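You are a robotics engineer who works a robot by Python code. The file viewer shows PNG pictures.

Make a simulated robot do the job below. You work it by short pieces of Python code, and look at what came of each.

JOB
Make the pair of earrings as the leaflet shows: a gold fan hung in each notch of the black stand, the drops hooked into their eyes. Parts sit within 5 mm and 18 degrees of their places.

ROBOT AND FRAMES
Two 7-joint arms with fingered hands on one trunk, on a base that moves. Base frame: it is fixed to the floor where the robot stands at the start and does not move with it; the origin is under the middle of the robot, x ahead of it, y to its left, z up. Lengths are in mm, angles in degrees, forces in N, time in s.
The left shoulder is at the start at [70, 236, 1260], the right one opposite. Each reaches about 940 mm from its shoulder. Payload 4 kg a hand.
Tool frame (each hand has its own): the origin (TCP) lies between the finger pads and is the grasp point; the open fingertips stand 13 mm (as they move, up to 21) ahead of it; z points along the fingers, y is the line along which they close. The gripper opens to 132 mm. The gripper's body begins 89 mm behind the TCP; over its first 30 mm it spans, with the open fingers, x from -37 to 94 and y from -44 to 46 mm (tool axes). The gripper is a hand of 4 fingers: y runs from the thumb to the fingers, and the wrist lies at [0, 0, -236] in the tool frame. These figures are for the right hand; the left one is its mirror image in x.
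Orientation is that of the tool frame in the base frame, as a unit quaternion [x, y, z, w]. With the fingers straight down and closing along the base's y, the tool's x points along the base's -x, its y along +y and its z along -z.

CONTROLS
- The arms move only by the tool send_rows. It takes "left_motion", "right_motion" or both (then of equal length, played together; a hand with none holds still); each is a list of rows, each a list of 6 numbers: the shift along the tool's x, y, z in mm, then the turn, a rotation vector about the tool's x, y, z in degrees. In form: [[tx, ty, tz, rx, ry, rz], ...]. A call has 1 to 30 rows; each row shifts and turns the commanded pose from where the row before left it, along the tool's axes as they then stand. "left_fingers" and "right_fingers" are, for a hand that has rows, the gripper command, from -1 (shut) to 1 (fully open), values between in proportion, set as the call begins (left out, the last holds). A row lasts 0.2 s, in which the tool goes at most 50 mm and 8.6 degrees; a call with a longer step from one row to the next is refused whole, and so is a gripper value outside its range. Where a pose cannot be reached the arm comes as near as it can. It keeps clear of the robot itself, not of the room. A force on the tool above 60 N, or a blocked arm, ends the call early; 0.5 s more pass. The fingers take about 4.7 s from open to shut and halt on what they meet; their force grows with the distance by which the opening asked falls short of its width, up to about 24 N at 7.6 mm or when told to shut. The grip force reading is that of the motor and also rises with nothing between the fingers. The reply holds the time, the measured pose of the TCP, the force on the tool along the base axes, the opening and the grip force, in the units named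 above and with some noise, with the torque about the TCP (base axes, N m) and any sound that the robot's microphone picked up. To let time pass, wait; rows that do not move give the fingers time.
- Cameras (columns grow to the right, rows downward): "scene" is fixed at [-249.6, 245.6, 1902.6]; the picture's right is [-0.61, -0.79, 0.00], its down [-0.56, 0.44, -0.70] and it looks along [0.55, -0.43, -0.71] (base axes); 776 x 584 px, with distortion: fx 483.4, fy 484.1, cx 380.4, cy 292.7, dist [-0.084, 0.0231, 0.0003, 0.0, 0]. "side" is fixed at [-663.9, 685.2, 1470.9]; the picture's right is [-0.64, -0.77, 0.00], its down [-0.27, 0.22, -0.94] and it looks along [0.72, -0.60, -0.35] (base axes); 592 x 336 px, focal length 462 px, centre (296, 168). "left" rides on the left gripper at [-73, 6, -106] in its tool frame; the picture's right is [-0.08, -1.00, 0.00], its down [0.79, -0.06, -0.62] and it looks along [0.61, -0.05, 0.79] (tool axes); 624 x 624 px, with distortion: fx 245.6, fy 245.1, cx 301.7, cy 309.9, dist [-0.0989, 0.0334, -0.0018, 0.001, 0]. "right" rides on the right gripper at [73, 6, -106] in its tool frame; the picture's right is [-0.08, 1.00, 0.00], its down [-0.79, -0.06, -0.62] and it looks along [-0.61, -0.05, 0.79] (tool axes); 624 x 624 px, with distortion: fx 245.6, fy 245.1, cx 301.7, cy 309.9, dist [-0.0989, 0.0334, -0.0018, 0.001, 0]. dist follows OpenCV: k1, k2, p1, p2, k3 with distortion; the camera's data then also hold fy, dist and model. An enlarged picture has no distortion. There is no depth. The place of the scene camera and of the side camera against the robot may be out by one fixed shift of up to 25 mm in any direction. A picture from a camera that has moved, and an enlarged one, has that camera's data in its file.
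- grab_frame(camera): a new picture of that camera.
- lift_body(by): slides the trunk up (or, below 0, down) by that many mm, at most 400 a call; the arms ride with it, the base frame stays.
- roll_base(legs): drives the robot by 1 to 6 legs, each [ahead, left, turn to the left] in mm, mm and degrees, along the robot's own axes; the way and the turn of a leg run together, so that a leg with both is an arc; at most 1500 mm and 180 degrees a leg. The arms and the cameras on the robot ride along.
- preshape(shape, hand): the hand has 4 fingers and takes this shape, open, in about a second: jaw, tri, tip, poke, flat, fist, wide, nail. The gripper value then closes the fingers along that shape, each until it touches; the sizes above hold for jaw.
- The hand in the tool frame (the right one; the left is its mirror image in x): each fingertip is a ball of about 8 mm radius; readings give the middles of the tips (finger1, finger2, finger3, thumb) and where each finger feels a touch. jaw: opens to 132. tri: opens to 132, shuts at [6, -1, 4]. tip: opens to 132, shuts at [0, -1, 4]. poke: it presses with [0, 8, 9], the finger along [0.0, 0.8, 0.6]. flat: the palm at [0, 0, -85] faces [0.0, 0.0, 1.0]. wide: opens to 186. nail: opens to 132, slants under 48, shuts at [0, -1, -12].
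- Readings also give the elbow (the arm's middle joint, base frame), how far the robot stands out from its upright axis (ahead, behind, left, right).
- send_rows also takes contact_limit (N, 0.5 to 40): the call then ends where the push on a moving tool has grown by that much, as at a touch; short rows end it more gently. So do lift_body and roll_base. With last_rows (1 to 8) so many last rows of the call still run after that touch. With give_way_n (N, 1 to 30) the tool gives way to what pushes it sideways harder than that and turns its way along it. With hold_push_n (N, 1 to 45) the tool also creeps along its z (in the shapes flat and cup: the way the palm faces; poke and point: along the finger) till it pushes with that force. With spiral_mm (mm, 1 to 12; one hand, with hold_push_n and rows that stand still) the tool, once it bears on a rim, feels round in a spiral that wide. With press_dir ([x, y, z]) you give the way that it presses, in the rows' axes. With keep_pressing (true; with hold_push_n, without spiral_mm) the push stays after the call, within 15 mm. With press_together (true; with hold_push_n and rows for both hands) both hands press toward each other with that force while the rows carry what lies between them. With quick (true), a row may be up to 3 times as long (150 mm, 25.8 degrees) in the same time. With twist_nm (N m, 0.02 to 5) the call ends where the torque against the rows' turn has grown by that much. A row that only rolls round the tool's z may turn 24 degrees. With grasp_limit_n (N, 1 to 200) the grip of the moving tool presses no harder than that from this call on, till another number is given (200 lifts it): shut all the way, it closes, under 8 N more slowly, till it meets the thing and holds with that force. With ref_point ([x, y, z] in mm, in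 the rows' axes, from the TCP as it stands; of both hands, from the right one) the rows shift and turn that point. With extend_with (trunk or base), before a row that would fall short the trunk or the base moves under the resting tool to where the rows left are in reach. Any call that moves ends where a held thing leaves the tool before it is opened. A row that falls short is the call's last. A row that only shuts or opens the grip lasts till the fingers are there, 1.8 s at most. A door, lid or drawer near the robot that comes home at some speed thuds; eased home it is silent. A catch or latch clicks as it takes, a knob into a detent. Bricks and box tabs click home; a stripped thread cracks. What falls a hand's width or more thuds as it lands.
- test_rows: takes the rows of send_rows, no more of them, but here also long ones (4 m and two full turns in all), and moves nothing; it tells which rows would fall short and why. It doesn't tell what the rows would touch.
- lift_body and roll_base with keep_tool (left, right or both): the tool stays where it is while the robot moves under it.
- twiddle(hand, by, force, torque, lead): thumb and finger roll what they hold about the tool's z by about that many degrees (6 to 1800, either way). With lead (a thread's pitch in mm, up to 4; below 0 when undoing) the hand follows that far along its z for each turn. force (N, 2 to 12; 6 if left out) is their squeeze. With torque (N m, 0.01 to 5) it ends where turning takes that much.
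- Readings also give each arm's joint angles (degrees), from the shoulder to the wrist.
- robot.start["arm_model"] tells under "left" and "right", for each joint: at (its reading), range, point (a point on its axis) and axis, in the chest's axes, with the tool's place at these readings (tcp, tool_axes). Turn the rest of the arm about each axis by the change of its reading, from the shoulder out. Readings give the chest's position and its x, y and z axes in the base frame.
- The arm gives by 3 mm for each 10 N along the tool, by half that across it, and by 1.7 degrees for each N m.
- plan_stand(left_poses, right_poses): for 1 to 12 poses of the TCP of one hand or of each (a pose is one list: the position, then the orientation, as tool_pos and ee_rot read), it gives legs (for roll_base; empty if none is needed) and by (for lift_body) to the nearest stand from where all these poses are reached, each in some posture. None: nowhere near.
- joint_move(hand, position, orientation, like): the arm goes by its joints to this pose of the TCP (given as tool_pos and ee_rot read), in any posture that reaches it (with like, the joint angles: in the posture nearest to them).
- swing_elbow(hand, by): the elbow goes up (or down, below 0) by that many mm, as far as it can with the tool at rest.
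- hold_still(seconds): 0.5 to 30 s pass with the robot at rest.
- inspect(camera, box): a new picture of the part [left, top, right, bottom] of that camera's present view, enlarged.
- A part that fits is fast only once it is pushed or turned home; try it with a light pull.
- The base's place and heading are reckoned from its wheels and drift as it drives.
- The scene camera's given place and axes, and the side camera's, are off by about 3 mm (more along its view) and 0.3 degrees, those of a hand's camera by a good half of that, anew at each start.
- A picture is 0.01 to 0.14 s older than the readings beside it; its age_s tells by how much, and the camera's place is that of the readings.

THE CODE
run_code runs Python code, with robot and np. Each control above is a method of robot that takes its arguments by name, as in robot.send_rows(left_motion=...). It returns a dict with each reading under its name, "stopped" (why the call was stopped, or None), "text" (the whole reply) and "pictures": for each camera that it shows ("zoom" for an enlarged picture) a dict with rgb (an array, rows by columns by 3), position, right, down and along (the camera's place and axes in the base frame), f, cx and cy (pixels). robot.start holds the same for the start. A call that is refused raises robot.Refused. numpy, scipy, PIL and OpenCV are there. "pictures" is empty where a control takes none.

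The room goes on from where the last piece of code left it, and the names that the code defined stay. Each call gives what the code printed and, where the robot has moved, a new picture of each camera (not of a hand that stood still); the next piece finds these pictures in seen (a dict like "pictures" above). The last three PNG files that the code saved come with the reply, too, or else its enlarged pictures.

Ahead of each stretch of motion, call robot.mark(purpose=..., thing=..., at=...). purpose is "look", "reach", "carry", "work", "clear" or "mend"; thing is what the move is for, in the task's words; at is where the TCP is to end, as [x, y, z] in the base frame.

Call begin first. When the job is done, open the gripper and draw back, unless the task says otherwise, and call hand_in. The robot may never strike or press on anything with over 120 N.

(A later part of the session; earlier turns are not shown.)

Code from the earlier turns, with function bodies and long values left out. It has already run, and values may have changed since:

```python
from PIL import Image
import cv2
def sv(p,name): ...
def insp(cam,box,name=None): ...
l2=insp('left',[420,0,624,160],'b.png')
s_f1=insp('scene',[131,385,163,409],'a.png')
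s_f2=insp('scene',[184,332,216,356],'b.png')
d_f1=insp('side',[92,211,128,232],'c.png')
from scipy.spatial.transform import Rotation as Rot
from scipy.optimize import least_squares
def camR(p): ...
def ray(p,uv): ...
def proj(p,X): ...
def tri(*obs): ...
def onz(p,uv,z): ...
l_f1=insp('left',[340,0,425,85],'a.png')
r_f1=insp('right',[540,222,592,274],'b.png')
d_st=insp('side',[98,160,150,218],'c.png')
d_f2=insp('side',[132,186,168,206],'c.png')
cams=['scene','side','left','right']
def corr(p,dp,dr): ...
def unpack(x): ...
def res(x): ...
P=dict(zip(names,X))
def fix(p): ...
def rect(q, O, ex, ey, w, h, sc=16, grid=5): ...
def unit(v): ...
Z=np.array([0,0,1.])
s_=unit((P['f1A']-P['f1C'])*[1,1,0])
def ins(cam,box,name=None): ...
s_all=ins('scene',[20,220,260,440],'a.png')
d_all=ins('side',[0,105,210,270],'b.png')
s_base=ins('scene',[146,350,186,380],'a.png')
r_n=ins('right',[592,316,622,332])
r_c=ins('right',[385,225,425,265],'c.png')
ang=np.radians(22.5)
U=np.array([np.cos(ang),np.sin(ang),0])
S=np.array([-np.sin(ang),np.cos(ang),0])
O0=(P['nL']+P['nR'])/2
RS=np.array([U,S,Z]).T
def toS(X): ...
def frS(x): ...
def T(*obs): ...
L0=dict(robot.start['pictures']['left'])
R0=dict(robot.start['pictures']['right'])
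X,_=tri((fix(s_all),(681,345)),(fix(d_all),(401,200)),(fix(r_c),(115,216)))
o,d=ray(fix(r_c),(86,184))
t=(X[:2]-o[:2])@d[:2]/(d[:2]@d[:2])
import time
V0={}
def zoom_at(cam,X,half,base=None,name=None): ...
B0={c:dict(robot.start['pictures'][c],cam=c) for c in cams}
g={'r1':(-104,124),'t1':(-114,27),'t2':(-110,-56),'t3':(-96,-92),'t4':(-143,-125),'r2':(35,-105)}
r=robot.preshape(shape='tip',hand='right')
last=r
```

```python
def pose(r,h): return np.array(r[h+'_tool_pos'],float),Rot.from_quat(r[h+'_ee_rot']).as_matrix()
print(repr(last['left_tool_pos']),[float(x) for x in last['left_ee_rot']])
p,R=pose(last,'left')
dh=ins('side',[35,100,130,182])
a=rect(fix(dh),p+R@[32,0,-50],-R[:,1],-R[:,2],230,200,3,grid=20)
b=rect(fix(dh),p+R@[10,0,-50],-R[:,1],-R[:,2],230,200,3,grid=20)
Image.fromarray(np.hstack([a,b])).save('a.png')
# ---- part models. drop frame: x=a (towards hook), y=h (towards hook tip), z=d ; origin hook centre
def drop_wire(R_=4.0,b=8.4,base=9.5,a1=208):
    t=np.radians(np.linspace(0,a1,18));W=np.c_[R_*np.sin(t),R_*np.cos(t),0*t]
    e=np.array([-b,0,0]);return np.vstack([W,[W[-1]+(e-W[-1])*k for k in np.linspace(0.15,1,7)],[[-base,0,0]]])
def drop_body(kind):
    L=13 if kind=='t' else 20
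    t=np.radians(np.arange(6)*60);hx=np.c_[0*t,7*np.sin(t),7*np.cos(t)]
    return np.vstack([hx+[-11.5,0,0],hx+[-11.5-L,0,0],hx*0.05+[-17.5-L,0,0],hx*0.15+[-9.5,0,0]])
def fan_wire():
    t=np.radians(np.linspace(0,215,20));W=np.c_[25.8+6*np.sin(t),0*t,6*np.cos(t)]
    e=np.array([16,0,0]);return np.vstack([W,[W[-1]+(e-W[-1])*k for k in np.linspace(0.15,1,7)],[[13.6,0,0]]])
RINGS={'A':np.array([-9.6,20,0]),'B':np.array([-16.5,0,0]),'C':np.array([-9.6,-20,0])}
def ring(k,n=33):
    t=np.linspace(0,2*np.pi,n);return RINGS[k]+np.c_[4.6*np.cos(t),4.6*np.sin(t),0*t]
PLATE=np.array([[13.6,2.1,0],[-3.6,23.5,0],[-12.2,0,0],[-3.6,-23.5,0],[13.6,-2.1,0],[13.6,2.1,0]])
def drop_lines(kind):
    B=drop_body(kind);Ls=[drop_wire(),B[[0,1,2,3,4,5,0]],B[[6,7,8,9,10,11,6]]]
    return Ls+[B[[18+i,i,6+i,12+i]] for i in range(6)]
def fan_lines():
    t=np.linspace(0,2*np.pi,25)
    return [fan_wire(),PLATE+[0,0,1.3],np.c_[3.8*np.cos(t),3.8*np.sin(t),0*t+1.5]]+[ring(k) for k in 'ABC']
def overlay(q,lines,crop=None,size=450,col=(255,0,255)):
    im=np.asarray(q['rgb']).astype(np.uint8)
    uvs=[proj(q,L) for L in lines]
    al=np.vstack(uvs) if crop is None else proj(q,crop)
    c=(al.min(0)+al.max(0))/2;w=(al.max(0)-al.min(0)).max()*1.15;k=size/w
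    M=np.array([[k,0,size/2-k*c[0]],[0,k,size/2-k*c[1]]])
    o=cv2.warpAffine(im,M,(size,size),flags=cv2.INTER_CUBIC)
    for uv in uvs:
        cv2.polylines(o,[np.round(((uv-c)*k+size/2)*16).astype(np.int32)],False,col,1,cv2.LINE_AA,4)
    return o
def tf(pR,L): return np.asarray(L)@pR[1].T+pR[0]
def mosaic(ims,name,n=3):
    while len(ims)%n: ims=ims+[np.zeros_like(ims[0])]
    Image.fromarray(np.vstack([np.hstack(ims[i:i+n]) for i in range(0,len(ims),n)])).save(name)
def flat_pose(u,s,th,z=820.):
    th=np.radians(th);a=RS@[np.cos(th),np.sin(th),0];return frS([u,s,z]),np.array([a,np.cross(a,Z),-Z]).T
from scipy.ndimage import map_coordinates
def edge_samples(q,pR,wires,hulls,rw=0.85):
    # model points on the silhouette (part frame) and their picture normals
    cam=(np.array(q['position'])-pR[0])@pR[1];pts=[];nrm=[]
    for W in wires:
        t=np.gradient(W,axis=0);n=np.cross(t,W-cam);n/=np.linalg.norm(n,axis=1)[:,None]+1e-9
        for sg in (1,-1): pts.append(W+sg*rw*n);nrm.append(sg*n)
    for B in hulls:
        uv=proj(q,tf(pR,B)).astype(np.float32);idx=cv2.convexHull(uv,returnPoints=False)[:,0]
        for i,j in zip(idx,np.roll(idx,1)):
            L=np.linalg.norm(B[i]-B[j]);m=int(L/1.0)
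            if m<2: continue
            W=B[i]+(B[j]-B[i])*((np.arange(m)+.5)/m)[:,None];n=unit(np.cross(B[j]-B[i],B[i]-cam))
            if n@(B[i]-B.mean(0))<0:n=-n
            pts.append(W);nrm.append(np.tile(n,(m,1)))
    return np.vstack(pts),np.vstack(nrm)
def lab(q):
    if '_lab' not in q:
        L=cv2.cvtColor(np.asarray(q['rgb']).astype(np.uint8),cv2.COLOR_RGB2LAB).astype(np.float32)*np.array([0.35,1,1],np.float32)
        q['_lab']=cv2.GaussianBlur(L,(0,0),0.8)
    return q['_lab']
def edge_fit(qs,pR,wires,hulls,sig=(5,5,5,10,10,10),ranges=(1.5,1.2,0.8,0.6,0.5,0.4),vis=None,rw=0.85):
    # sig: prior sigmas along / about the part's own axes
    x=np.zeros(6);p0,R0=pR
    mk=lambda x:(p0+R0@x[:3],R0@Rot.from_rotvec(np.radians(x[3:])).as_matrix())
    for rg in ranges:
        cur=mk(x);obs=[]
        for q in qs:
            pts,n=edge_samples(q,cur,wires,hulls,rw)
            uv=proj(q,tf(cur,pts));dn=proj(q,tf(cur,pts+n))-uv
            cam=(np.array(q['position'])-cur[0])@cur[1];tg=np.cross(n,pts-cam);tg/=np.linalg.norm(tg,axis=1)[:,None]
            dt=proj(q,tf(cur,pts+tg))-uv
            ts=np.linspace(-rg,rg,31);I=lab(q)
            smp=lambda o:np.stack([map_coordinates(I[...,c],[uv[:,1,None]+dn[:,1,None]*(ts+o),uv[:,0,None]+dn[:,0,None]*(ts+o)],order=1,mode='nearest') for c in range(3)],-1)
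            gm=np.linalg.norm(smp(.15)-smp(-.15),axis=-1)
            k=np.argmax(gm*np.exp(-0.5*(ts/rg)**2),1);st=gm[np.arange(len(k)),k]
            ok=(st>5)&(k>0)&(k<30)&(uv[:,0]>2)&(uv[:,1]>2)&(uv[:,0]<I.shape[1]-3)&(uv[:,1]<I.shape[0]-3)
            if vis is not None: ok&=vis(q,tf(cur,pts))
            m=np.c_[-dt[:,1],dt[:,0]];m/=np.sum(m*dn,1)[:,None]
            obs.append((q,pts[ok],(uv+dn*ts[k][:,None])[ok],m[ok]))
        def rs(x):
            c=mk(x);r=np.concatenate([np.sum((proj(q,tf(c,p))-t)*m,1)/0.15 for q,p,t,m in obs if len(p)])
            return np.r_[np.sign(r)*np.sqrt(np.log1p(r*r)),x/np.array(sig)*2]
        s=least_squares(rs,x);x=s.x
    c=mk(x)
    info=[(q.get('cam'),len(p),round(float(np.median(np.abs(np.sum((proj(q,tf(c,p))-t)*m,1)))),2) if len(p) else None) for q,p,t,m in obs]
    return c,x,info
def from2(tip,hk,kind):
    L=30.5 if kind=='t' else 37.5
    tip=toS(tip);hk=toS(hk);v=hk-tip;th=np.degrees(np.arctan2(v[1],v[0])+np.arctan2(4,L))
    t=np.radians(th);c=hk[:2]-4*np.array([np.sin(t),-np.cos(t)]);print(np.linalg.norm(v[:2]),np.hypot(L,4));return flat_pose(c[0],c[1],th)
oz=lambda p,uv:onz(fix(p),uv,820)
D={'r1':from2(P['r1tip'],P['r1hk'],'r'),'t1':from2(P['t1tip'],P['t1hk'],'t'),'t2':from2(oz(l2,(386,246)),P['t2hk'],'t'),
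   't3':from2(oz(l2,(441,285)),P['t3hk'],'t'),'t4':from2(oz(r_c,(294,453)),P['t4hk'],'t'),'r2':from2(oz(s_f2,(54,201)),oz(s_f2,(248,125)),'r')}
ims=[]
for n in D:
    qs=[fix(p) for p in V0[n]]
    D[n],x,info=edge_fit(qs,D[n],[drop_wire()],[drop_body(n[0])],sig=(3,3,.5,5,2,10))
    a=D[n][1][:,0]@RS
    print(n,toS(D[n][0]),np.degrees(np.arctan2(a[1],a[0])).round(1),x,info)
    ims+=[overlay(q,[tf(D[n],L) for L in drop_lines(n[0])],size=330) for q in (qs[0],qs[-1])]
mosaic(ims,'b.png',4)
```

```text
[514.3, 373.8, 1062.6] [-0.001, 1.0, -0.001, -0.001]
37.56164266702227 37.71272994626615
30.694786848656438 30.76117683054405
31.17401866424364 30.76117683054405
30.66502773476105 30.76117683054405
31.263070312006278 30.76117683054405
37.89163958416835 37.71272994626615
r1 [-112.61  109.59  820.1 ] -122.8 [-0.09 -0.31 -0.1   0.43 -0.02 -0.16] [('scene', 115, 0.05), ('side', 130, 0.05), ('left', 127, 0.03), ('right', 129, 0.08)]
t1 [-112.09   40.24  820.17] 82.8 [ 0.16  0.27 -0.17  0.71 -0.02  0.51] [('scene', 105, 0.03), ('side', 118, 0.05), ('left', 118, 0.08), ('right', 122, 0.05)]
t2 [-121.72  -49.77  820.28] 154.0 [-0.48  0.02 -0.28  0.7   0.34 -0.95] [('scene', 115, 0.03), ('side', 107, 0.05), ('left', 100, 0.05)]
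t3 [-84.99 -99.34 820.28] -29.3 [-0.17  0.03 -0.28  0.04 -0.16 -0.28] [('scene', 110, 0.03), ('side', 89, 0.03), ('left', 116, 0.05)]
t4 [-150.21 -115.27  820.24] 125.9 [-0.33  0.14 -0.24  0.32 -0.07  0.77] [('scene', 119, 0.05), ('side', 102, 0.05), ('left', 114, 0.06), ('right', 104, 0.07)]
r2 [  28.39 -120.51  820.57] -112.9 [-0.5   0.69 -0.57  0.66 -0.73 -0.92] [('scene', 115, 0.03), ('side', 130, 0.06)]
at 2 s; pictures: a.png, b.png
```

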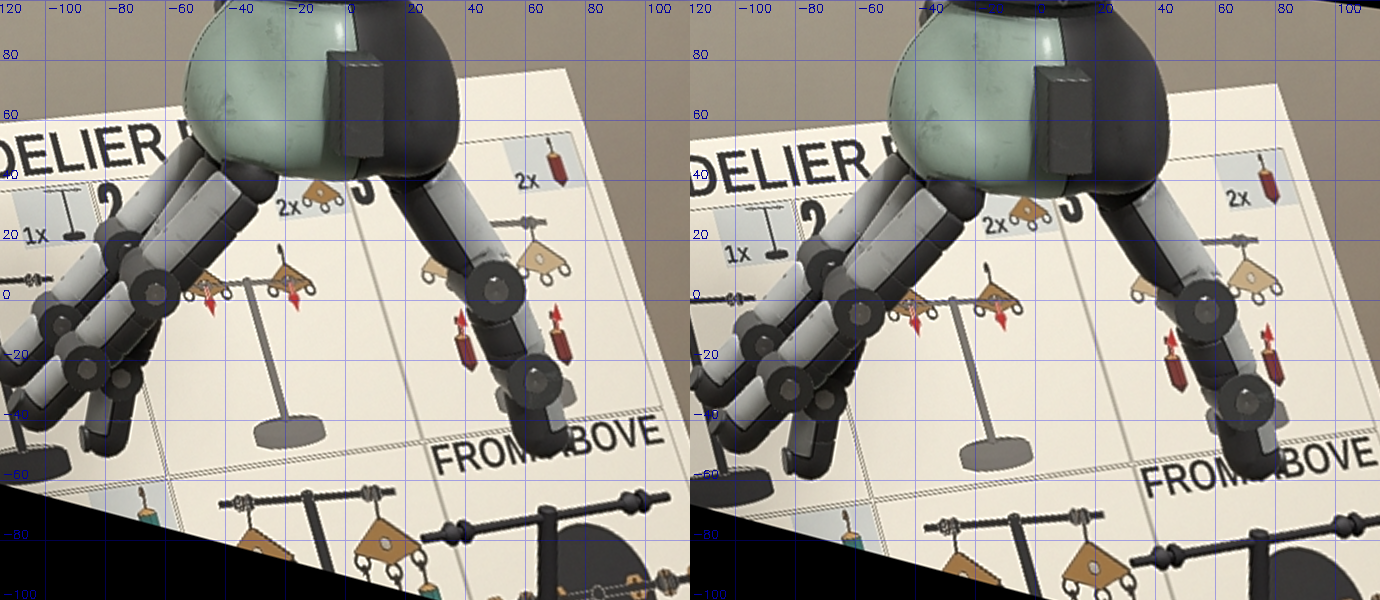

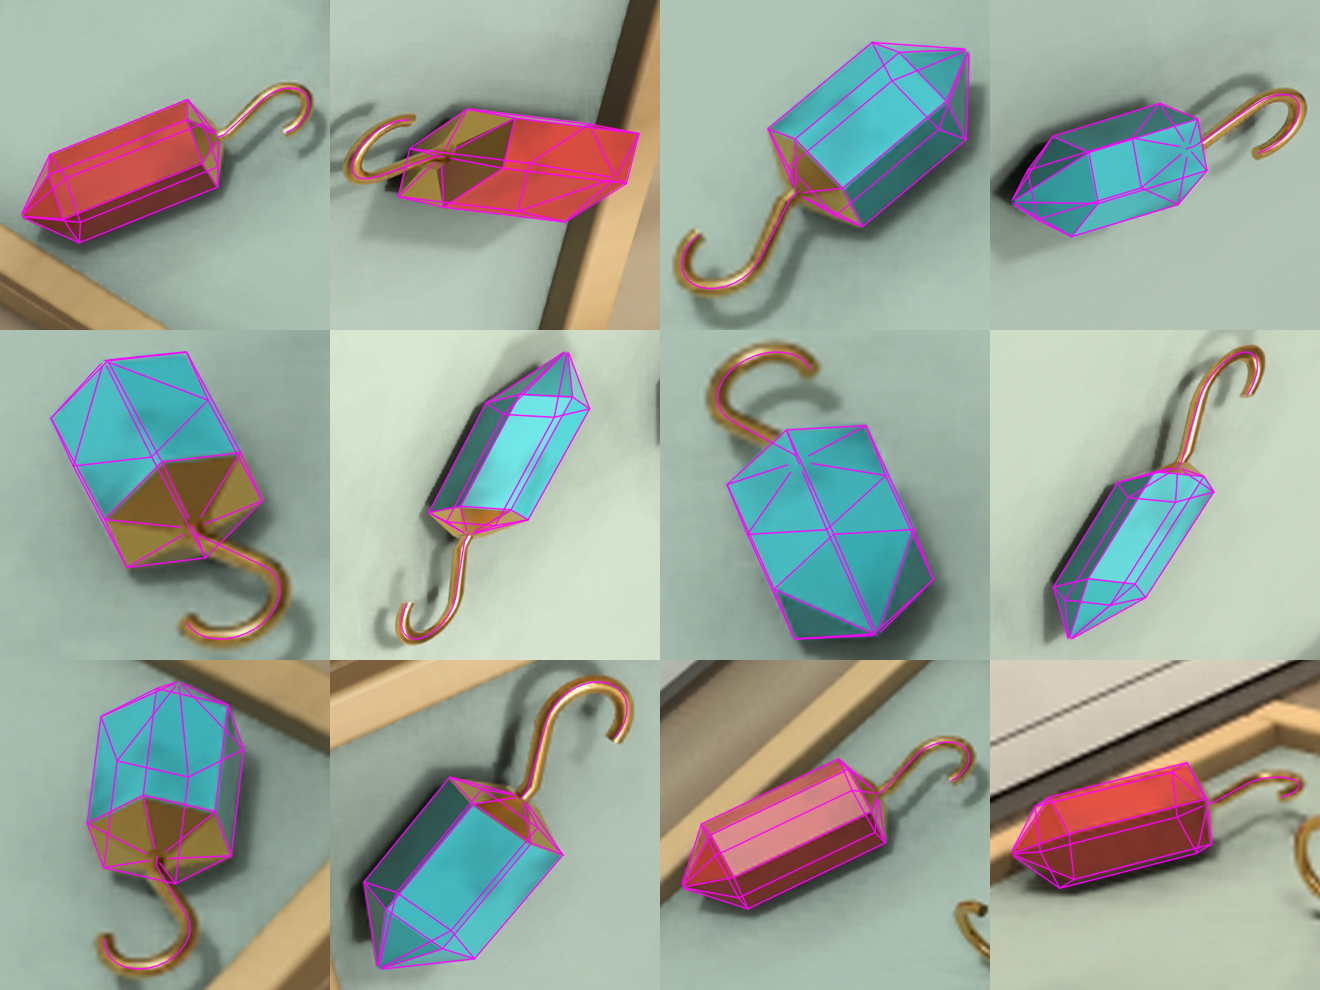

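```python
def Rx(a): return Rot.from_rotvec([np.radians(a),0,0]).as_matrix()
def Ry(a): return Rot.from_rotvec([0,np.radians(a),0]).as_matrix()
def Rz(a): return Rot.from_rotvec([0,0,np.radians(a)]).as_matrix()
def mul(A,B): return A[0]+A[1]@B[0],A[1]@B[1]
def inv(A): return -A[1].T@A[0],A[1].T
WS=(O0.copy(),RS.copy())      # stand frame in the base frame
FAN={}
for n,ps in (('f1',[s_f1,d_f1,l_f1,r_f1]),('f2',[s_f2,d_f2])):
    o=P[n+'dot'].copy();o[2]=823.7
    c,x,info=edge_fit([fix(p) for p in ps],(o,RS),[fan_wire()]+[ring(k) for k in 'ABC'],[np.vstack([PLATE[:5]+[0,0,1.3],PLATE[:5]-[0,0,1.3]])],sig=(3,3,1,2,2,5),ranges=(.8,.6,.5,.4))
    FAN[n]=mul(inv(WS),c);print(n,FAN[n][0],x,info)
DS={n:mul(inv(WS),D[n]) for n in D}
from functools import lru_cache
from scipy.optimize import fsolve
def seg(a,b,r1,r2=None,step=3):
    a=np.array(a,float);b=np.array(b,float);n=max(2,int(np.linalg.norm(b-a)/step)+1);t=np.linspace(0,1,n)[:,None]
    return np.c_[a+(b-a)*t,r1+((r1 if r2 is None else r2)-r1)*t]
def digit(x,yb,yt,zt,sg):
    Ls=np.array([50.5,34,22])
    def J(v):
        an=np.radians([v[0],v[0]-v[1],v[0]-1.65*v[1]]);return np.array([yb,-89])+np.vstack([[0,0],np.cumsum(np.c_[Ls*np.sin(an),Ls*np.cos(an)],0)])
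    v=least_squares(lambda v:J(v)[-1]-[yt,zt],[25,30],bounds=([-40,0],[70,90])).x;j=J(v);j=np.c_[np.full(4,x),sg*j[:,0],j[:,1]]
    return np.vstack([seg(j[0],j[1],11),seg(j[1],j[2],11,10),seg(j[2],j[3],10,8)])
@lru_cache(None)
def hand_pts(h,w):
    sx=-1 if h=='left' else 1
    parts={'finger':digit(0,29,w/2+7.5,5,1),'thumb':digit(0,27,w/2+8.5,4.5,-1),'spare':np.vstack([digit(23,29,102,-11.5,1),digit(-23,29,102,-11.5,1)]),
     'palm':np.array([[x,y,z,12] for x in np.linspace(-28,28,6) for y in np.linspace(-33,34,7) for z in (-98,-112,-126)]),
     'cam':np.array([[sx*x,y,z,10] for x in np.linspace(40,84,5) for y in (-3,6,15) for z in (-104,-114,-124)]),
     'wrist':np.vstack([seg([0,0,-140],[0,0,-200],36,step=12),[[0,0,-236,48]]])}
    return parts
ZB=953.7;ZF=813.2
def d_seg(X,a,b):
    a=np.array(a,float);b=np.array(b,float);t=np.clip((X-a)@(b-a)/((b-a)@(b-a)),0,1);return np.linalg.norm(X-a-t[:,None]*(b-a),axis=1)
def d_box(X,lo,hi):
    q=np.maximum(np.array(lo)-X,X-np.array(hi));return np.linalg.norm(np.maximum(q,0),axis=1)+np.minimum(q.max(1),0)
def d_cyl(X,r,z1):
    q=np.c_[np.hypot(X[:,0],X[:,1])-r,X[:,2]-z1];return np.linalg.norm(np.maximum(q,0),axis=1)+np.minimum(q.max(1),0)
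ln=unit(np.cross([17.5,411,0],[152,-8,254]));ln=-ln if ln[0]>0 else ln
def env(X,drops={},fans={}):
    o={'floor':d_box(X,[-165,-149,800],[53,149,ZF]),'table':d_box(X,[-195,-900,770],[400,242,805]),
       'rim':np.minimum.reduce([d_box(X,[46,-149,800],[53,149,817.3]),d_box(X,[-165,-149,800],[-158,149,817.3]),d_box(X,[-165,142,800],[53,149,817.3]),d_box(X,[-165,-149,800],[53,-142,817.3])]),
       'foot':d_cyl(X,37,830),'post':d_cyl(X,4,957),'bar':np.minimum.reduce([d_seg(X,[0,-62,ZB],[0,62,ZB])-2]+[d_seg(X,[0,k*40.7,ZB],[0,k*48.7,ZB])-4.7 for k in(1,-1)]),
       'leaflet':(X-[81,-200,810])@ln}
    for n,pR in drops.items():
        e=tf(pR,[[-15,0,0],[-24.5 if n[0] in 'tp' else -31.5,0,0],[0,0,0]]);o[n]=np.minimum(d_seg(X,e[0],e[1])-8,d_seg(X,e[0],e[2])-4.5)
    for n,pR in fans.items():
        Y=tf(inv(pR),X);o[n]=np.minimum.reduce([d_box(Y,[-15,-25.4,-1.5],[0,25.4,1.5]),d_box(Y,[-22,-5,-1.5],[14,5,1.5]),d_box(Y,[0,-16,-1.5],[7,16,1.5]),d_box(Y,[14,-1,-7],[33,1,7])])
    return o
def clear(h,Tp,w,drops={},fans={},top=4,skip=()):
    out=[]
    for k,pts in hand_pts(h,int(round(w))).items():
        for e,dv in env(tf(Tp,pts[:,:3]),drops,fans).items():
            if (k,e) not in skip: out.append((round(float((dv-pts[:,3]).min()),1),k,e))
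    return sorted(out)[:top]
RH=np.array([[0,0,1],[-1,0,0],[0,-1,0]],float).T   # hanging drop: a up, h to the robot
RFH=Ry(-90)
def fan_hung(s): return np.array([0,s,ZB-3.15-25.8]),RFH
def drop_hung(fp,k): return tf(fp,RINGS[k])-[0,0,6.9],RH
def hangR(tau,psi,th): return Rz(psi)@Rx(th)@Ry(tau)@RH
def grip(gam,ga=-17,dz=-1.7,roll=0):   # tool in the drop frame
    R=Rx(roll)@Ry(gam);return np.array([ga,0,dz])-R@[0,-0.5,4.7],R
fL,fR=fan_hung(44.7),fan_hung(-44.7)
LY={'purple':mul(inv(WS),flat_pose(-88,85,0)),'white':mul(inv(WS),flat_pose(-88,-17,0))}
hung={'rL':drop_hung(fL,'B'),'rR':drop_hung(fR,'B')}
for nm,fp,k in (('Linner',fL,'C'),('Rinner',fR,'A')):
  for gam in (15,30):
    for tau in (50,60,70,80):
      for psi in (15,30):
        Rd=hangR(tau,psi,15);c=tf(fp,RINGS[k])-[0,0,4.6]
        o=[clear('left',mul((c+Rz(psi)@np.array(off),Rd),grip(gam)),12,{**hung,**LY},{'fL':fL,'fR':fR},2) for off in ([5.5,0,0],[-2,0,-1])]
        print(nm,gam,tau,psi,o[0],o[1][0])
```

```text
f1 [-30.6   99.32 823.55] [ 0.06  0.06 -0.15  0.   -0.19  0.16] [('scene', 357, 0.05), ('side', 348, 0.06), ('left', 347, 0.08), ('right', 358, 0.05)]
f2 [-30.31 -99.43 823.92] [-0.04  0.13  0.22 -0.13 -0.25  0.12] [('scene', 351, 0.05), ('side', 330, 0.05)]
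Linner 15 50 15 [(-15.5, 'thumb', 'rL'), (6.7, 'thumb', 'fL')] (-12.3, 'thumb', 'rL')
Linner 15 50 30 [(-13.5, 'thumb', 'rL'), (5.6, 'finger', 'fL')] (-7.1, 'thumb', 'rL')
Linner 15 60 15 [(-13.6, 'thumb', 'rL'), (6.2, 'finger', 'fL')] (-6.7, 'thumb', 'rL')
Linner 15 60 30 [(-8.5, 'thumb', 'rL'), (4.9, 'finger', 'fL')] (-1.5, 'thumb', 'rL')
Linner 15 70 15 [(-8.3, 'thumb', 'rL'), (5.0, 'finger', 'fL')] (-1.0, 'thumb', 'rL')
Linner 15 70 30 [(-3.1, 'thumb', 'rL'), (3.7, 'finger', 'fL')] (4.2, 'thumb', 'rL')
Linner 15 80 15 [(-2.9, 'thumb', 'rL'), (3.3, 'finger', 'fL')] (4.6, 'thumb', 'rL')
Linner 15 80 30 [(1.9, 'finger', 'fL'), (2.1, 'thumb', 'rL')] (9.3, 'finger', 'fL')
Linner 30 50 15 [(-17.3, 'thumb', 'rL'), (0.8, 'cam', 'purple')] (-10.5, 'thumb', 'rL')
Linner 30 50 30 [(-12.2, 'thumb', 'rL'), (5.5, 'finger', 'fL')] (-5.3, 'thumb', 'rL')
Linner 30 60 15 [(-11.6, 'thumb', 'rL'), (6.2, 'finger', 'fL')] (-4.3, 'thumb', 'rL')
Linner 30 60 30 [(-6.5, 'thumb', 'rL'), (4.9, 'finger', 'fL')] (0.8, 'thumb', 'rL')
Linner 30 70 15 [(-5.7, 'thumb', 'rL'), (5.0, 'finger', 'fL')] (1.7, 'thumb', 'rL')
Linner 30 70 30 [(-0.8, 'thumb', 'rL'), (3.6, 'finger', 'fL')] (6.7, 'thumb', 'rL')
Linner 30 80 15 [(-0.3, 'thumb', 'rL'), (3.2, 'finger', 'fL')] (7.1, 'thumb', 'rL')
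Linner 30 80 30 [(1.9, 'finger', 'fL'), (4.2, 'thumb', 'rL')] (9.2, 'finger', 'fL')
Rinner 15 50 15 [(-11.4, 'thumb', 'post'), (-9.1, 'thumb', 'rL')] (-9.3, 'thumb', 'post')
Rinner 15 50 30 [(-9.4, 'thumb', 'post'), (4.6, 'thumb', 'rL')] (-2.9, 'thumb', 'post')
Rinner 15 60 15 [(-10.3, 'thumb', 'post'), (-0.9, 'thumb', 'rL')] (-2.9, 'thumb', 'post')
Rinner 15 60 30 [(-3.9, 'thumb', 'post'), (4.7, 'finger', 'fR')] (3.4, 'thumb', 'post')
Rinner 15 70 15 [(-4.0, 'thumb', 'post'), (5.0, 'finger', 'fR')] (3.5, 'thumb', 'post')
Rinner 15 70 30 [(2.2, 'thumb', 'post'), (3.4, 'finger', 'fR')] (8.9, 'thumb', 'rR')
Rinner 15 80 15 [(2.0, 'thumb', 'post'), (3.3, 'finger', 'fR')] (9.5, 'thumb', 'post')
Rinner 15 80 30 [(1.6, 'finger', 'fR'), (8.1, 'thumb', 'post')] (8.0, 'finger', 'fR')
Rinner 30 50 15 [(-13.8, 'thumb', 'post'), (0.9, 'thumb', 'rL')] (-6.7, 'thumb', 'post')
Rinner 30 50 30 [(-7.7, 'thumb', 'post'), (-1.0, 'cam', 'white')] (-0.5, 'thumb', 'post')
Rinner 30 60 15 [(-7.4, 'thumb', 'post'), (6.2, 'finger', 'fR')] (0.1, 'thumb', 'post')
Rinner 30 60 30 [(-1.2, 'thumb', 'post'), (4.7, 'finger', 'fR')] (6.2, 'thumb', 'post')
Rinner 30 70 15 [(-0.7, 'thumb', 'post'), (5.0, 'finger', 'fR')] (6.8, 'thumb', 'post')
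Rinner 30 70 30 [(3.3, 'finger', 'fR'), (5.3, 'thumb', 'post')] (8.8, 'thumb', 'rR')
Rinner 30 80 15 [(3.2, 'finger', 'fR'), (5.5, 'thumb', 'post')] (10.4, 'finger', 'fR')
Rinner 30 80 30 [(1.5, 'finger', 'fR'), (9.0, 'thumb', 'rR')] (8.0, 'finger', 'fR')
at 2 s; pictures: none, as the robot has not moved
```

```python
AM=robot.start['arm_model']
def fk(h,q):
    m=AM[h];R=np.eye(3);t=np.zeros(3);ax=[];pt=[]
    for i in range(7):
        a=R@unit(m['axis'][i]);p=R@np.array(m['point'][i])+t;ax.append(a);pt.append(p)
        th=np.radians(q[i]-m['at'][i]);K=np.array([[0,-a[2],a[1]],[a[2],0,-a[0]],[-a[1],a[0],0]]);Q=np.eye(3)+np.sin(th)*K+(1-np.cos(th))*K@K
        R=Q@R;t=Q@(t-p)+p
    return R@np.array(m['tcp'])+t,R@Rot.from_matrix(np.array(m['tool_axes']).T).as_matrix(),np.array(ax),np.array(pt)
def ik(h,Tc,q,it=25):
    q=np.array(q,float);rg=np.array(AM[h]['range']);mid=rg.mean(1);hw=(rg[:,1]-rg[:,0])/2
    for k in range(it):
        p,R,ax,pt=fk(h,q);e=np.r_[(Tc[0]-p)/300,Rot.from_matrix(Tc[1]@R.T).as_rotvec()]
        J=np.vstack([np.cross(ax,p-pt).T/300,ax.T]);x=(q-mid)/hw;W=np.diag(1.02-x**6)
        Ji=W@J.T@np.linalg.inv(J@W@J.T+1e-3*np.eye(6))
        dq=Ji@e+((np.eye(7)-np.linalg.pinv(J)@J)@(-0.08*x**5) if k<it-4 else 0)
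        dq*=min(1,0.3/(np.abs(dq).max()+1e-9));q=np.clip(q+np.degrees(dq),rg[:,0],rg[:,1])
    p,R,ax,pt=fk(h,q)
    return q,np.linalg.norm(Tc[0]-p)+np.degrees(np.linalg.norm(Rot.from_matrix(Tc[1]@R.T).as_rotvec())),pt[3]
ALL={**DS,**LY}
for n in DS:
    oth={k:v for k,v in ALL.items() if k!=n}
    for gam in ((-25,-15,0) if n=='r2' else (25,35,42)):
        for roll in (0,-5):
            Tp=mul(DS[n],grip(gam,roll=roll,dz=-1.7 if roll==0 else -2.7))
            print(n,gam,roll,clear('left',Tp,20,{**oth,**(hung if n[0]=='t' else {})},{'fL':fL,'fR':fR},3,skip=[('finger','floor'),('thumb','floor')]))
```

```text
r1 25 0 [(0.5, 'finger', 'rim'), (8.4, 'finger', 'table'), (9.1, 'thumb', 'table')]
r1 25 -5 [(2.7, 'finger', 'rim'), (8.6, 'thumb', 'table'), (11.0, 'finger', 'table')]
r1 35 0 [(-0.1, 'finger', 'rim'), (8.1, 'spare', 'table'), (8.4, 'finger', 'table')]
r1 35 -5 [(2.4, 'finger', 'rim'), (8.5, 'thumb', 'table'), (11.0, 'finger', 'table')]
r1 42 0 [(-0.5, 'finger', 'rim'), (4.7, 'spare', 'table'), (8.4, 'finger', 'table')]
r1 42 -5 [(2.2, 'finger', 'rim'), (8.5, 'thumb', 'table'), (11.0, 'finger', 'table')]
t1 25 0 [(-12.4, 'spare', 'foot'), (4.4, 'spare', 'floor'), (8.4, 'finger', 'table')]
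t1 25 -5 [(-2.5, 'spare', 'foot'), (8.5, 'thumb', 'rim'), (8.7, 'thumb', 'table')]
t1 35 0 [(-17.3, 'spare', 'foot'), (-0.5, 'spare', 'floor'), (7.7, 'spare', 'table')]
t1 35 -5 [(-7.4, 'spare', 'foot'), (7.3, 'thumb', 'rim'), (8.7, 'thumb', 'table')]
t1 42 0 [(-20.7, 'spare', 'foot'), (-3.9, 'spare', 'floor'), (4.3, 'spare', 'table')]
t1 42 -5 [(-10.8, 'spare', 'foot'), (6.0, 'spare', 'floor'), (6.2, 'thumb', 'rim')]
t2 25 0 [(-5.4, 'spare', 'foot'), (-3.6, 'thumb', 't3'), (4.2, 'palm', 'fR')]
t2 25 -5 [(-4.5, 'thumb', 't3'), (0.0, 'spare', 'foot'), (7.0, 'finger', 'white')]
t2 35 0 [(-11.2, 'palm', 'fR'), (-9.1, 'spare', 'foot'), (-5.0, 'thumb', 't3')]
t2 35 -5 [(-5.9, 'thumb', 't3'), (-5.0, 'palm', 'fR'), (-3.8, 'spare', 'foot')]
t2 42 0 [(-12.0, 'spare', 'foot'), (-9.0, 'palm', 'fR'), (-6.0, 'thumb', 't3')]
t2 42 -5 [(-7.0, 'thumb', 't3'), (-6.8, 'spare', 'foot'), (-5.5, 'palm', 'fR')]
t3 25 0 [(-2.3, 'thumb', 't2'), (8.0, 'finger', 't4'), (8.7, 'finger', 'table')]
t3 25 -5 [(-3.1, 'thumb', 't2'), (8.7, 'thumb', 'table'), (11.3, 'finger', 't4')]
t3 35 0 [(-3.7, 'thumb', 't2'), (6.5, 'finger', 't4'), (8.8, 'finger', 'table')]
t3 35 -5 [(-4.6, 'thumb', 't2'), (8.6, 'thumb', 'table'), (9.8, 'finger', 't4')]
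t3 42 0 [(-4.8, 'thumb', 't2'), (5.2, 'finger', 't4'), (5.7, 'spare', 'table')]
t3 42 -5 [(-5.7, 'thumb', 't2'), (8.6, 'finger', 't4'), (8.6, 'thumb', 'table')]
t4 25 0 [(-2.5, 'thumb', 'rim'), (5.2, 'spare', 'floor'), (8.6, 'finger', 'table')]
t4 25 -5 [(-3.0, 'thumb', 'rim'), (8.7, 'thumb', 'table'), (11.2, 'finger', 'table')]
t4 35 0 [(-2.6, 'thumb', 'rim'), (0.3, 'spare', 'floor'), (8.5, 'spare', 'table')]
t4 35 -5 [(-3.1, 'thumb', 'rim'), (8.7, 'thumb', 'table'), (10.2, 'spare', 'floor')]
t4 42 0 [(-3.1, 'spare', 'floor'), (-2.6, 'thumb', 'rim'), (5.1, 'spare', 'table')]
t4 42 -5 [(-3.1, 'thumb', 'rim'), (6.8, 'spare', 'floor'), (8.6, 'thumb', 'table')]
r2 -25 0 [(-2.4, 'thumb', 'rim'), (4.7, 'spare', 'floor'), (5.6, 'spare', 't3')]
r2 -25 -5 [(-3.0, 'thumb', 'rim'), (9.3, 'thumb', 'table'), (10.9, 'spare', 't3')]
r2 -15 0 [(-2.4, 'thumb', 'rim'), (7.0, 'spare', 'fR'), (8.4, 'spare', 't3')]
r2 -15 -5 [(-3.0, 'thumb', 'rim'), (6.0, 'spare', 'fR'), (9.3, 'thumb', 'table')]
r2 0 0 [(-4.8, 'spare', 'fR'), (-2.6, 'palm', 'fR'), (-2.4, 'thumb', 'rim')]
r2 0 -5 [(-3.2, 'spare', 'fR'), (-3.0, 'thumb', 'rim'), (6.5, 'palm', 'fR')]
at 2 s; pictures: none, as the robot has not moved
```

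```python
from scipy.spatial.transform import Slerp
def fgrip(h,lean=20,ga=-6.3):    # tool in the fan frame; camera on the hook side, hand leaning to the hook
    R=Ry(lean)@(np.diag([-1.,1,-1]) if h=='left' else np.diag([1.,-1,-1]));return np.array([ga,0,0])-R@[0,-0.7,4.7],R
def fan_at(s,tilt,off=(0,0,0)):
    R=Ry(-90+tilt);return np.array([0,s,ZB])+off-R@[25.8,0,0],R
for lean in (15,20,25):
    print(lean,clear('left',mul(FAN['f1'],fgrip('left',lean)),62,ALL,{}),clear('right',mul(FAN['f2'],fgrip('right',lean)),62,ALL,{}))
    for tilt in (25,30,35):
        print('  ',tilt,[clear('left',mul(fan_at(44.7,tilt,o),fgrip('left',lean)),w,ALL,{},2) for o,w in (((10,0,-7),48),((0,0,-2),58))])
up=lambda T,z:(T[0]+[0,0,z],T[1])
def hangT(fp,k,tau,psi,th,gam): return mul((tf(fp,RINGS[k])-[0,0,5],hangR(tau,psi,th)),grip(gam))
seqL=[('f1',mul(FAN['f1'],fgrip('left'))),('hf1',mul(fan_at(44.7,35),fgrip('left')))]
for n,gam,fp,k,hp in (('r2',-15,fL,'B',(35,20,5)),('r1',30,fR,'B',(65,15,10)),('t1',5,fL,'A',(35,10,10)),('t3',30,fL,'C',(75,25,10)),('t2',20,fR,'A',(75,25,10)),('t4',35,fR,'C',(75,20,10))):
    seqL+=[(n,mul(DS[n],grip(gam))),('h'+n,hangT(fp,k,*hp,gam))]
    print(n,clear('left',seqL[-1][1],14,LY,{'fL':fL,'fR':fR}))
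seqR=[('f2',mul(FAN['f2'],fgrip('right'))),('hf2',mul(fan_at(-44.7,35),fgrip('right')))]
rng=np.random.default_rng(0)
def sols(h,Tc,n=10):
    rg=np.array(AM[h]['range']);out=[]
    for i in range(n):
        q,e,el=ik(h,Tc,rg.mean(1)+(rg[:,1]-rg[:,0])*rng.uniform(-.35,.35,7),30)
        if e<1: out.append((round(float(np.min(np.minimum(q-rg[:,0],rg[:,1]-q)))),q.round(0),el))
    return sorted(out,key=lambda t:-t[0])
print('robot now',toS([0,0,0]))
t0=time.time()
for bu,bs,hd,cz in ((-560,60,0,1260),):
    C=(np.array([bu,bs,cz]),Rz(hd))
    for h,sq in (('left',seqL),('right',seqR)):
        for n,Tp in sq:
            s=sols(h,mul(inv(C),Tp));print(n,len(s),[(a,b,tf(C,c).round(0)) for a,b,c in s[:1]])
print(time.time()-t0)
```

```text
15 [(-6.4, 'palm', 'bar'), (-1.1, 'finger', 'rim'), (1.3, 'wrist', 'bar'), (2.0, 'finger', 'floor')] [(-6.9, 'palm', 'bar'), (-0.8, 'finger', 'rim'), (1.1, 'wrist', 'bar'), (2.5, 'finger', 'floor')]
   25 [[(-1.3, 'thumb', 'post'), (17.9, 'thumb', 'bar')], [(3.8, 'thumb', 'post'), (21.3, 'thumb', 'bar')]]
   30 [[(0.4, 'thumb', 'post'), (16.8, 'thumb', 'bar')], [(6.0, 'thumb', 'post'), (21.2, 'thumb', 'bar')]]
   35 [[(2.1, 'thumb', 'post'), (15.8, 'thumb', 'bar')], [(8.2, 'thumb', 'post'), (21.0, 'thumb', 'bar')]]
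20 [(-6.3, 'palm', 'bar'), (-1.1, 'finger', 'rim'), (2.0, 'finger', 'floor'), (2.5, 'thumb', 'floor')] [(-6.8, 'palm', 'bar'), (-0.8, 'finger', 'rim'), (2.2, 'wrist', 'bar'), (2.5, 'finger', 'floor')]
   25 [[(-1.6, 'thumb', 'post'), (15.9, 'thumb', 'bar')], [(3.8, 'thumb', 'post'), (20.0, 'thumb', 'bar')]]
   30 [[(0.0, 'thumb', 'post'), (14.8, 'thumb', 'bar')], [(6.0, 'thumb', 'post'), (19.9, 'thumb', 'bar')]]
   35 [[(1.6, 'thumb', 'post'), (13.8, 'thumb', 'bar')], [(8.1, 'thumb', 'post'), (19.7, 'thumb', 'bar')]]
25 [(-6.7, 'palm', 'bar'), (-1.1, 'finger', 'rim'), (2.1, 'finger', 'floor'), (2.5, 'thumb', 'floor')] [(-7.1, 'palm', 'bar'), (-0.8, 'finger', 'rim'), (2.5, 'finger', 'floor'), (2.8, 'thumb', 'floor')]
   25 [[(-2.0, 'thumb', 'post'), (13.7, 'thumb', 'bar')], [(3.8, 'thumb', 'post'), (18.5, 'thumb', 'bar')]]
   30 [[(-0.4, 'thumb', 'post'), (12.7, 'thumb', 'bar')], [(6.0, 'thumb', 'post'), (18.4, 'thumb', 'bar')]]
   35 [[(1.1, 'thumb', 'post'), (11.7, 'thumb', 'bar')], [(8.1, 'thumb', 'post'), (18.2, 'thumb', 'bar')]]
r2 [(12.5, 'finger', 'fL'), (13.7, 'thumb', 'fL'), (29.4, 'cam', 'rim'), (32.4, 'finger', 'post')]
r1 [(11.4, 'thumb', 'post'), (11.5, 'finger', 'fR'), (13.5, 'thumb', 'fR'), (13.5, 'thumb', 'foot')]
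t1 [(13.1, 'finger', 'fL'), (13.5, 'thumb', 'fL'), (18.8, 'cam', 'rim'), (21.8, 'cam', 'floor')]
t3 [(9.0, 'finger', 'fL'), (12.1, 'finger', 'post'), (13.6, 'thumb', 'fL'), (15.6, 'thumb', 'post')]
t2 [(8.7, 'finger', 'fR'), (9.6, 'thumb', 'post'), (13.6, 'thumb', 'fR'), (22.3, 'finger', 'bar')]
t4 [(9.4, 'finger', 'fR'), (13.6, 'thumb', 'fR'), (25.9, 'finger', 'bar'), (26.3, 'palm', 'white')]
robot now [-753.92   65.59    0.  ]
f1 2 [(10, array([  89.,   -1., -122.,   54.,  -74.,   34., -124.]), array([-148.,  259., 1238.]))]
hf1 4 [(20, array([ 114.,   -3., -127.,  110.,  -58.,  -22.,  -69.]), array([-172.,  249., 1384.]))]
r2 0 []
hr2 4 [(53, array([ 42.,  42., -66.,  91., -28.,  20., -11.]), array([-298.,  504., 1064.]))]
r1 5 [(29, array([  82.,   33., -108.,   93.,  -55.,   20.,  -62.]), array([-192.,  461., 1212.]))]
hr1 5 [(49, array([ 34.,  28., -90.,  94.,  35.,   0.,  15.]), array([-313.,  433.,  997.]))]
t1 1 [(1, array([  87.,   -1., -109.,   87.,  -76.,   -2.,  171.]), array([-149.,  259., 1232.]))]
ht1 8 [(56, array([ 32.,  41., -57.,  88., -25.,  31., -18.]), array([-331.,  504., 1036.]))]
t3 4 [(23, array([ 18.,   0., -55., 102., -16., -85., -46.]), array([-369.,  270.,  936.]))]
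ht3 6 [(38, array([ 27.,  35., -84., 106.,  39., -11.,  16.]), array([-351.,  467.,  994.]))]
t2 0 []
ht2 6 [(40, array([ 15.,  28., -59., 104.,  10.,  -8.,  10.]), array([-394.,  432.,  957.]))]
t4 0 []
ht4 7 [(38, array([ 33.,  21., -92.,  96.,  46., -15.,  14.]), array([-314.,  391.,  978.]))]
f2 2 [(12, array([  97.,   12., -135.,   71.,  -61.,   37., -122.]), array([-150., -225., 1281.]))]
hf2 6 [(16, array([ 12.,  11., -27., 124.,  -8., -99., 127.]), array([-396., -229.,  930.]))]
1.5039713382720947
at 2 s; pictures: none, as the robot has not moved
```

```python
print('panel floor pts',[toS(onz(fix(L0),uv,0)).round(0) for uv in ((65,122),(232,30),(150,75),(63,130))], [toS(onz(fix(B0['scene']),uv,0)).round(0) for uv in ((135,520),(70,580),(230,565))])
print('table legs',[toS(onz(fix(R0),uv,0)).round(0) for uv in ((420,116),(222,226))],'base front',[onz(fix(R0),uv,150).round(0) for uv in ((297,48),(365,40))],[onz(fix(L0),uv,150).round(0) for uv in ((357,217),(410,222),(433,268),(313,290))])
def fgrip(h,lean=25):
    m=1 if h=='left' else -1
    th=np.array([-20.9,-12.7*m,0]);fi=np.array([8.0,21.7*m,0]);y=unit(fi-th);R=np.array([np.cross(y,-Z),y,-Z]).T@Ry(-lean*m)
    return (th+fi)/2-R@[0,-0.7,4.7],R
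for lean in (20,25,30):
    print(lean,clear('left',mul(FAN['f1'],fgrip('left',lean)),40,ALL,{}),clear('right',mul(FAN['f2'],fgrip('right',lean)),40,ALL,{}))
    print('  ',[clear('left',mul(fan_at(44.7,-6,o),fgrip('left',lean)),w,ALL,{},3) for o,w in (((10,0,-10),29),((9,0,6),29),((0,0,-3),40))])
seqL[0]=('f1',mul(FAN['f1'],fgrip('left')));seqL[1]=('hf1',mul(fan_at(44.7,-6),fgrip('left')))
seqR=[('f2',mul(FAN['f2'],fgrip('right'))),('hf2',mul(fan_at(-44.7,-6),fgrip('right')))]
print([n for n,_ in seqL+seqR])
for bu,bs,hd,cz in [(bu,bs,hd,cz) for bu in (-560,-500) for bs,hd in ((60,0),(-40,0),(-120,0),(60,-22.5),(-40,-22.5)) for cz in (1260,1150)]:
    C=(np.array([bu,bs,cz]),Rz(hd));o=[]
    for h,sq in (('left',seqL),('right',seqR)):
        for n,Tp in sq:
            s=sols(h,mul(inv(C),Tp));o.append(s[0][0] if s else -1)
    print(bu,bs,hd,cz,o)
```

```text
panel floor pts [array([ 251., 1079.,    0.]), array([254., 333.,   0.]), array([254., 666.,   0.]), array([ 235., 1110.,    0.])] [array([244., 294.,   0.]), array([283., 566.,   0.]), array([-180.,  227.,    0.])]
table legs [array([-180.,  217.,    0.]), array([-171., -738.,    0.])] base front [array([ 282., -101.,  150.]), array([281., 100., 150.])] [array([291., 131., 150.]), array([291., -98., 150.]), array([  88., -284.,  150.]), array([-83., 275., 150.])]
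20 [(2.1, 'finger', 'floor'), (2.5, 'thumb', 'floor'), (3.0, 'cam', 'bar'), (7.3, 'finger', 'rim')] [(2.6, 'finger', 'floor'), (2.7, 'cam', 'bar'), (2.8, 'thumb', 'floor'), (7.6, 'finger', 'rim')]
   [[(-25.0, 'wrist', 'table'), (-13.4, 'wrist', 'rim'), (-9.5, 'wrist', 'floor')], [(-9.6, 'wrist', 'table'), (-0.2, 'wrist', 'rim'), (2.0, 'wrist', 'floor')], [(-13.8, 'wrist', 'table'), (-2.7, 'wrist', 'rim'), (-0.8, 'palm', 'purple')]]
25 [(2.1, 'finger', 'floor'), (2.4, 'thumb', 'floor'), (6.9, 'finger', 'rim'), (10.3, 'finger', 'table')] [(2.6, 'finger', 'floor'), (2.8, 'thumb', 'floor'), (7.2, 'finger', 'rim'), (10.8, 'finger', 'table')]
   [[(-41.2, 'wrist', 'table'), (-26.5, 'wrist', 'rim'), (-22.4, 'wrist', 'floor')], [(-25.1, 'wrist', 'table'), (-14.8, 'wrist', 'rim'), (-13.3, 'wrist', 'floor')], [(-30.7, 'wrist', 'table'), (-17.1, 'wrist', 'rim'), (-13.4, 'wrist', 'floor')]]
30 [(2.1, 'finger', 'floor'), (2.4, 'thumb', 'floor'), (6.5, 'finger', 'rim'), (10.3, 'finger', 'table')] [(2.6, 'finger', 'floor'), (2.8, 'thumb', 'floor'), (6.8, 'finger', 'rim'), (10.8, 'finger', 'table')]
   [[(-54.4, 'wrist', 'table'), (-33.6, 'wrist', 'floor'), (-32.8, 'wrist', 'rim')], [(-38.4, 'wrist', 'table'), (-27.6, 'wrist', 'floor'), (-27.6, 'wrist', 'rim')], [(-47.4, 'wrist', 'table'), (-30.7, 'wrist', 'rim'), (-26.6, 'wrist', 'floor')]]
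['f1', 'hf1', 'r2', 'hr2', 'r1', 'hr1', 't1', 'ht1', 't3', 'ht3', 't2', 'ht2', 't4', 'ht4', 'f2', 'hf2']
-560 60 0 1260 [18, 35, -1, 52, 27, 49, 2, 55, 23, 38, -1, 41, -1, 42, 14, 41]
-560 60 0 1150 [17, 36, -1, 40, 27, 34, 7, 43, 16, 24, -1, 26, -1, 31, 14, 31]
-560 -40 0 1260 [15, 42, 6, 50, 24, 44, 5, 58, 29, 35, -1, 37, -1, 38, 18, 23]
-560 -40 0 1150 [20, 32, -1, 42, 25, 27, 0, 45, 18, 18, -1, 21, -1, 23, 26, 36]
-560 -120 0 1260 [11, 22, 8, 54, 8, 44, 8, 60, 18, 34, -1, 26, -1, 36, 24, 25]
-560 -120 0 1150 [12, 32, 7, 45, 20, 27, 5, 49, 14, 19, 11, 22, -1, 20, 12, 32]
-560 60 -22.5 1260 [18, 32, 12, 37, 10, 36, -1, 41, 24, 26, 10, 27, -1, 32, 10, 20]
-560 60 -22.5 1150 [10, 27, 4, 26, 16, 19, -1, 26, 13, 10, 14, 12, -1, 16, 11, 34]
-560 -40 -22.5 1260 [11, 41, 1, 39, 27, 34, -1, 47, 11, 23, 20, 26, -1, 27, 17, 23]
-560 -40 -22.5 1150 [8, 21, 6, 27, 23, 16, 0, 32, 5, 7, 12, 9, 10, 10, 8, 23]
-500 60 0 1260 [20, 19, -1, 42, 31, 42, -1, 44, 27, 32, 1, 34, -1, 39, 15, 43]
-500 60 0 1150 [13, 32, -1, 29, 28, 26, 9, 32, 12, 14, 3, 18, -1, 24, -1, 24]
-500 -40 0 1260 [15, 22, 5, 42, 16, 36, -1, 48, 23, 28, 15, 28, -1, 31, 20, 38]
-500 -40 0 1150 [13, 12, 5, 29, 9, 20, -1, 35, 14, 10, 17, 13, -1, 15, 16, 30]
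-500 -120 0 1260 [6, 38, 14, 46, 8, 36, 2, 53, 16, 27, -1, 29, -1, 29, 22, 22]
-500 -120 0 1150 [12, 24, 8, 36, 17, 19, -1, 39, 5, 11, 11, 13, 0, 11, 11, 34]
-500 60 -22.5 1260 [10, 30, 14, 29, 22, 30, -1, 33, 21, 21, 16, 23, -1, 29, 10, 41]
-500 60 -22.5 1150 [-1, 22, 7, 14, 12, 13, -1, 19, 11, 3, 13, 5, -1, 12, 18, 16]
-500 -40 -22.5 1260 [10, 15, 8, 32, 23, 26, -1, 38, 11, 20, 10, 20, 12, 22, 9, 30]
-500 -40 -22.5 1150 [-1, 15, -1, 19, 13, 8, 4, 23, -1, 1, 15, 1, 11, 4, 25, 31]
at 2 s; pictures: none, as the robot has not moved
```

```python
def fkb(h,Q):
    m=AM[h];N=len(Q);R=np.tile(np.eye(3),(N,1,1));t=np.zeros((N,3));ax=[];pt=[]
    for i in range(7):
        a0=unit(m['axis'][i]);p0=np.array(m['point'][i]);p=R@p0+t;ax.append(R@a0);pt.append(p)
        R=R@Rot.from_rotvec(np.radians(Q[:,i]-m['at'][i])[:,None]*a0).as_matrix();t=p-R@p0
    return R@np.array(m['tcp'])+t,R@Rot.from_matrix(np.array(m['tool_axes']).T).as_matrix(),np.stack(ax,1),np.stack(pt,1)
def ikb(h,Ps,Rs,Q,it=45):
    rg=np.array(AM[h]['range']);mid=rg.mean(1);hw=(rg[:,1]-rg[:,0])/2
    for k in range(it+1):
        p,R,ax,pt=fkb(h,Q);e=np.c_[(Ps-p)/300,Rot.from_matrix(Rs@R.transpose(0,2,1)).as_rotvec()]
        if k==it:break
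        Jt=np.concatenate([np.cross(ax,p[:,None]-pt)/300,ax],2);J=Jt.transpose(0,2,1);x=(Q-mid)/hw;W=(1.03-x**8)[:,:,None]
        Ji=(W*Jt)@np.linalg.inv(J@(W*Jt)+1e-3*np.eye(6));Jp=Jt@np.linalg.inv(J@Jt+1e-6*np.eye(6))
        dq=(Ji@e[...,None])[...,0]
        if k<it-4:
            g=0.5*(np.exp(-(Q-rg[:,0])/15)-np.exp(-(rg[:,1]-Q)/15));dq+=((np.eye(7)-Jp@J)@g[...,None])[...,0]
        dq*=np.minimum(1,0.4/(np.abs(dq).max(1)+1e-9))[:,None];Q=np.clip(Q+np.degrees(dq),rg[:,0],rg[:,1])
    return Q,np.linalg.norm(e,axis=1)*300,np.minimum(Q-rg[:,0],rg[:,1]-Q).min(1),pt[:,3]
def best(h,Ts,C,n=40):
    rg=np.array(AM[h]['range']);Tc=[mul(inv(C),T) for T in Ts]
    Q,e,m,el=ikb(h,np.repeat([T[0] for T in Tc],n,0),np.repeat([T[1] for T in Tc],n,0),rg.mean(1)+(rg[:,1]-rg[:,0])*rng.uniform(-.45,.45,(n*len(Ts),7)))
    m=np.where(e<1,m,-1).reshape(-1,n);i=m.argmax(1)+np.arange(len(Ts))*n
    return m.max(1).round(0).astype(int),Q[i],tf(C,el[i])
GAM={'r2':-15,'r1':30,'t1':12,'t2':20,'t3':30,'t4':30}
picks=[mul(DS[n],grip(g)) for n,g in GAM.items()]
hangs=[hangT(fL,'B',35,25,5,-15),hangT(fR,'B',65,15,10,30),hangT(fL,'A',35,15,10,12),hangT(fL,'C',75,25,10,20),hangT(fR,'A',75,25,10,30),hangT(fR,'C',75,20,10,30)]
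for h in ('left','right'):
    print([clear(h,T,14,LY,{'fL':fL,'fR':fR},1) for T in hangs])
print('fan,hang |',list(GAM),'| LB RB LA LC RA RC')
for bu,bs,hd,cz in [(bu,bs,hd,1240) for bu in (-570,-510) for hd in (0,-22.5) for bs in (260,160,60,-40,-140,-240)]:
    C=(np.array([bu,bs,cz]),Rz(hd));print(bu,bs,hd,end=' ')
    for h,f,s in (('left','f1',44.7),('right','f2',-44.7)):
        m=best(h,[mul(FAN[f],fgrip(h)),mul(fan_at(s,10),fgrip(h))]+picks+hangs,C)[0];print(h,m[:2],m[2:8],m[8:],end=' ')
    print()
```

```text
[[(12.1, 'finger', 'fL')], [(11.4, 'thumb', 'post')], [(-1.0, 'cam', 'rim')], [(9.0, 'finger', 'fL')], [(8.6, 'finger', 'fR')], [(9.4, 'finger', 'fR')]]
[[(12.1, 'finger', 'fL')], [(11.4, 'thumb', 'post')], [(12.8, 'finger', 'fL')], [(9.0, 'finger', 'fL')], [(8.6, 'finger', 'fR')], [(9.4, 'finger', 'fR')]]
fan,hang | ['r2', 'r1', 't1', 't2', 't3', 't4'] | LB RB LA LC RA RC
-570 260 0 left [22 11] [-1 28 -1 -1 -1 -1] [42 21 44 33 19 15] right [15 39] [27  9 22 15 17 15] [-1 13 -1  8 22 21] 
-570 160 0 left [32 26] [-1 34 -1 -1 10 -1] [52 37 54 44 35 32] right [ 8 35] [28  2  9 20 17 20] [-1  3 -1  0 12 11] 
-570 60 0 left [23 40] [-1 32  0 -1 21 -1] [49 48 52 36 40 44] right [12 35] [30 -1  0 23 13 26] [-1 -1 -1 -1  1  1] 
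-570 -40 0 left [14 36] [ 4 28  0 12 28 -1] [49 43 54 34 34 36] right [21 40] [30 -1  7 25 12 29] [-1 -1 -1 -1 -1 -1] 
-570 -140 0 left [ 8 35] [13 23  6 17 22  1] [54 42 61 36 32 34] right [31 29] [30 -1 10 19  3 33] [-1 -1 -1 -1 -1 -1] 
-570 -240 0 left [12 38] [15 18 13 16 18 10] [60 46 50 43 36 36] right [24 14] [16 -1 -1 -1  4 31] [-1 -1 -1 -1 -1 -1] 
-570 260 -22.5 left [29 21] [-1 36  3 -1 16 -1] [41 41 44 39 34 35] right [19 51] [24 -1 24 14 25 13] [-1  8 -1  3 18 17] 
-570 160 -22.5 left [26 33] [ 4 34  8 12 23 -1] [35 42 39 29 37 40] right [11 48] [28 -1 18 18 19 22] [-1 -1 -1 -1  7  6] 
-570 60 -22.5 left [19 29] [10 31  7 21 24 -1] [33 35 39 24 27 30] right [11 44] [20 -1 13 10 14 27] [-1 -1 -1 -1  1 -1] 
-570 -40 -22.5 left [15 25] [14 25  1 19 15 12] [36 31 43 24 23 25] right [18 31] [ 8 -1  6 -1 11 25] [-1 -1 -1 -1 -1 -1] 
-570 -140 -22.5 left [15 26] [14 36 -1 16  7 13] [43 32 36 27 24 25] right [12 17] [-1 -1 -1 -1  6 13] [-1 -1 -1 -1 -1 -1] 
-570 -240 -22.5 left [17 27] [12 41 10 11  5 12] [43 32 28 27 28 28] right [-1  0] [-1 -1 -1 -1 -1 -1] [-1 -1 -1 -1 -1 -1] 
-510 260 0 left [22 12] [-1 32 -1 -1 -1 -1] [46 23 48 34 19 16] right [14 32] [26 12 18 15 10 13] [-1 14 -1  9 22 21] 
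-510 160 0 left [32 26] [-1 36 -1 -1 13 -1] [41 39 44 36 36 33] right [ 7 28] [28  6  2 20  9 20] [-1  4 -1  0 12 12] 
-510 60 0 left [25 35] [-1 32  5 -1 24 -1] [37 40 42 28 33 36] right [11 28] [29 -1  3 24 11 25] [-1 -1 -1 -1  2  2] 
-510 -40 0 left [13 29] [ 3 28  2 16 22 -1] [38 34 44 26 26 29] right [24 33] [30 -1 11 27 10 32] [-1 -1 -1 -1 -1 -1] 
-510 -140 0 left [ 7 28] [15 23 -1 20 13  5] [44 34 51 28 25 27] right [32 29] [30 -1 12 23  0 33] [-1 -1 -1 -1 -1 -1] 
-510 -240 0 left [13 31] [16 17  9 17  9 14] [54 38 53 35 28 29] right [24 15] [21 -1  0  6 -1 31] [-1 -1 -1 -1 -1 -1] 
-510 260 -22.5 left [26 18] [-1 34  4 -1 17 -1] [32 39 36 34 30 31] right [16 43] [28 -1 23 18 23 19] [-1 11 -1  6 20 19] 
-510 160 -22.5 left [18 31] [ 5 25 16 15 19 -1] [25 36 31 23 32 35] right [10 39] [29 -1 12 22 17 24] [-1  0 -1 -1 10  9] 
-510 60 -22.5 left [10 25] [13 21 16 23 20  1] [23 28 31 18 22 24] right [12 40] [30 -1  5 20 12 28] [-1 -1 -1 -1  0  0] 
-510 -40 -22.5 left [ 8 20] [15 23 11 21  9 17] [27 26 35 18 17 19] right [20 36] [19 -1  4  7  5 30] [-1 -1 -1 -1 -1 -1] 
-510 -140 -22.5 left [11 18] [14 29  2 17 -1 16] [35 27 24 21 18 19] right [16 21] [ 5 -1 -1 -1  4 21] [-1 -1 -1 -1 -1 -1] 
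-510 -240 -22.5 left [11 20] [12 39  3 10 -1 14] [41 28 19 21 21 22] right [3 6] [-1 -1 -1 -1 -1  6] [-1 -1 -1 -1 -1 -1]
at 2 s; pictures: none, as the robot has not moved
```

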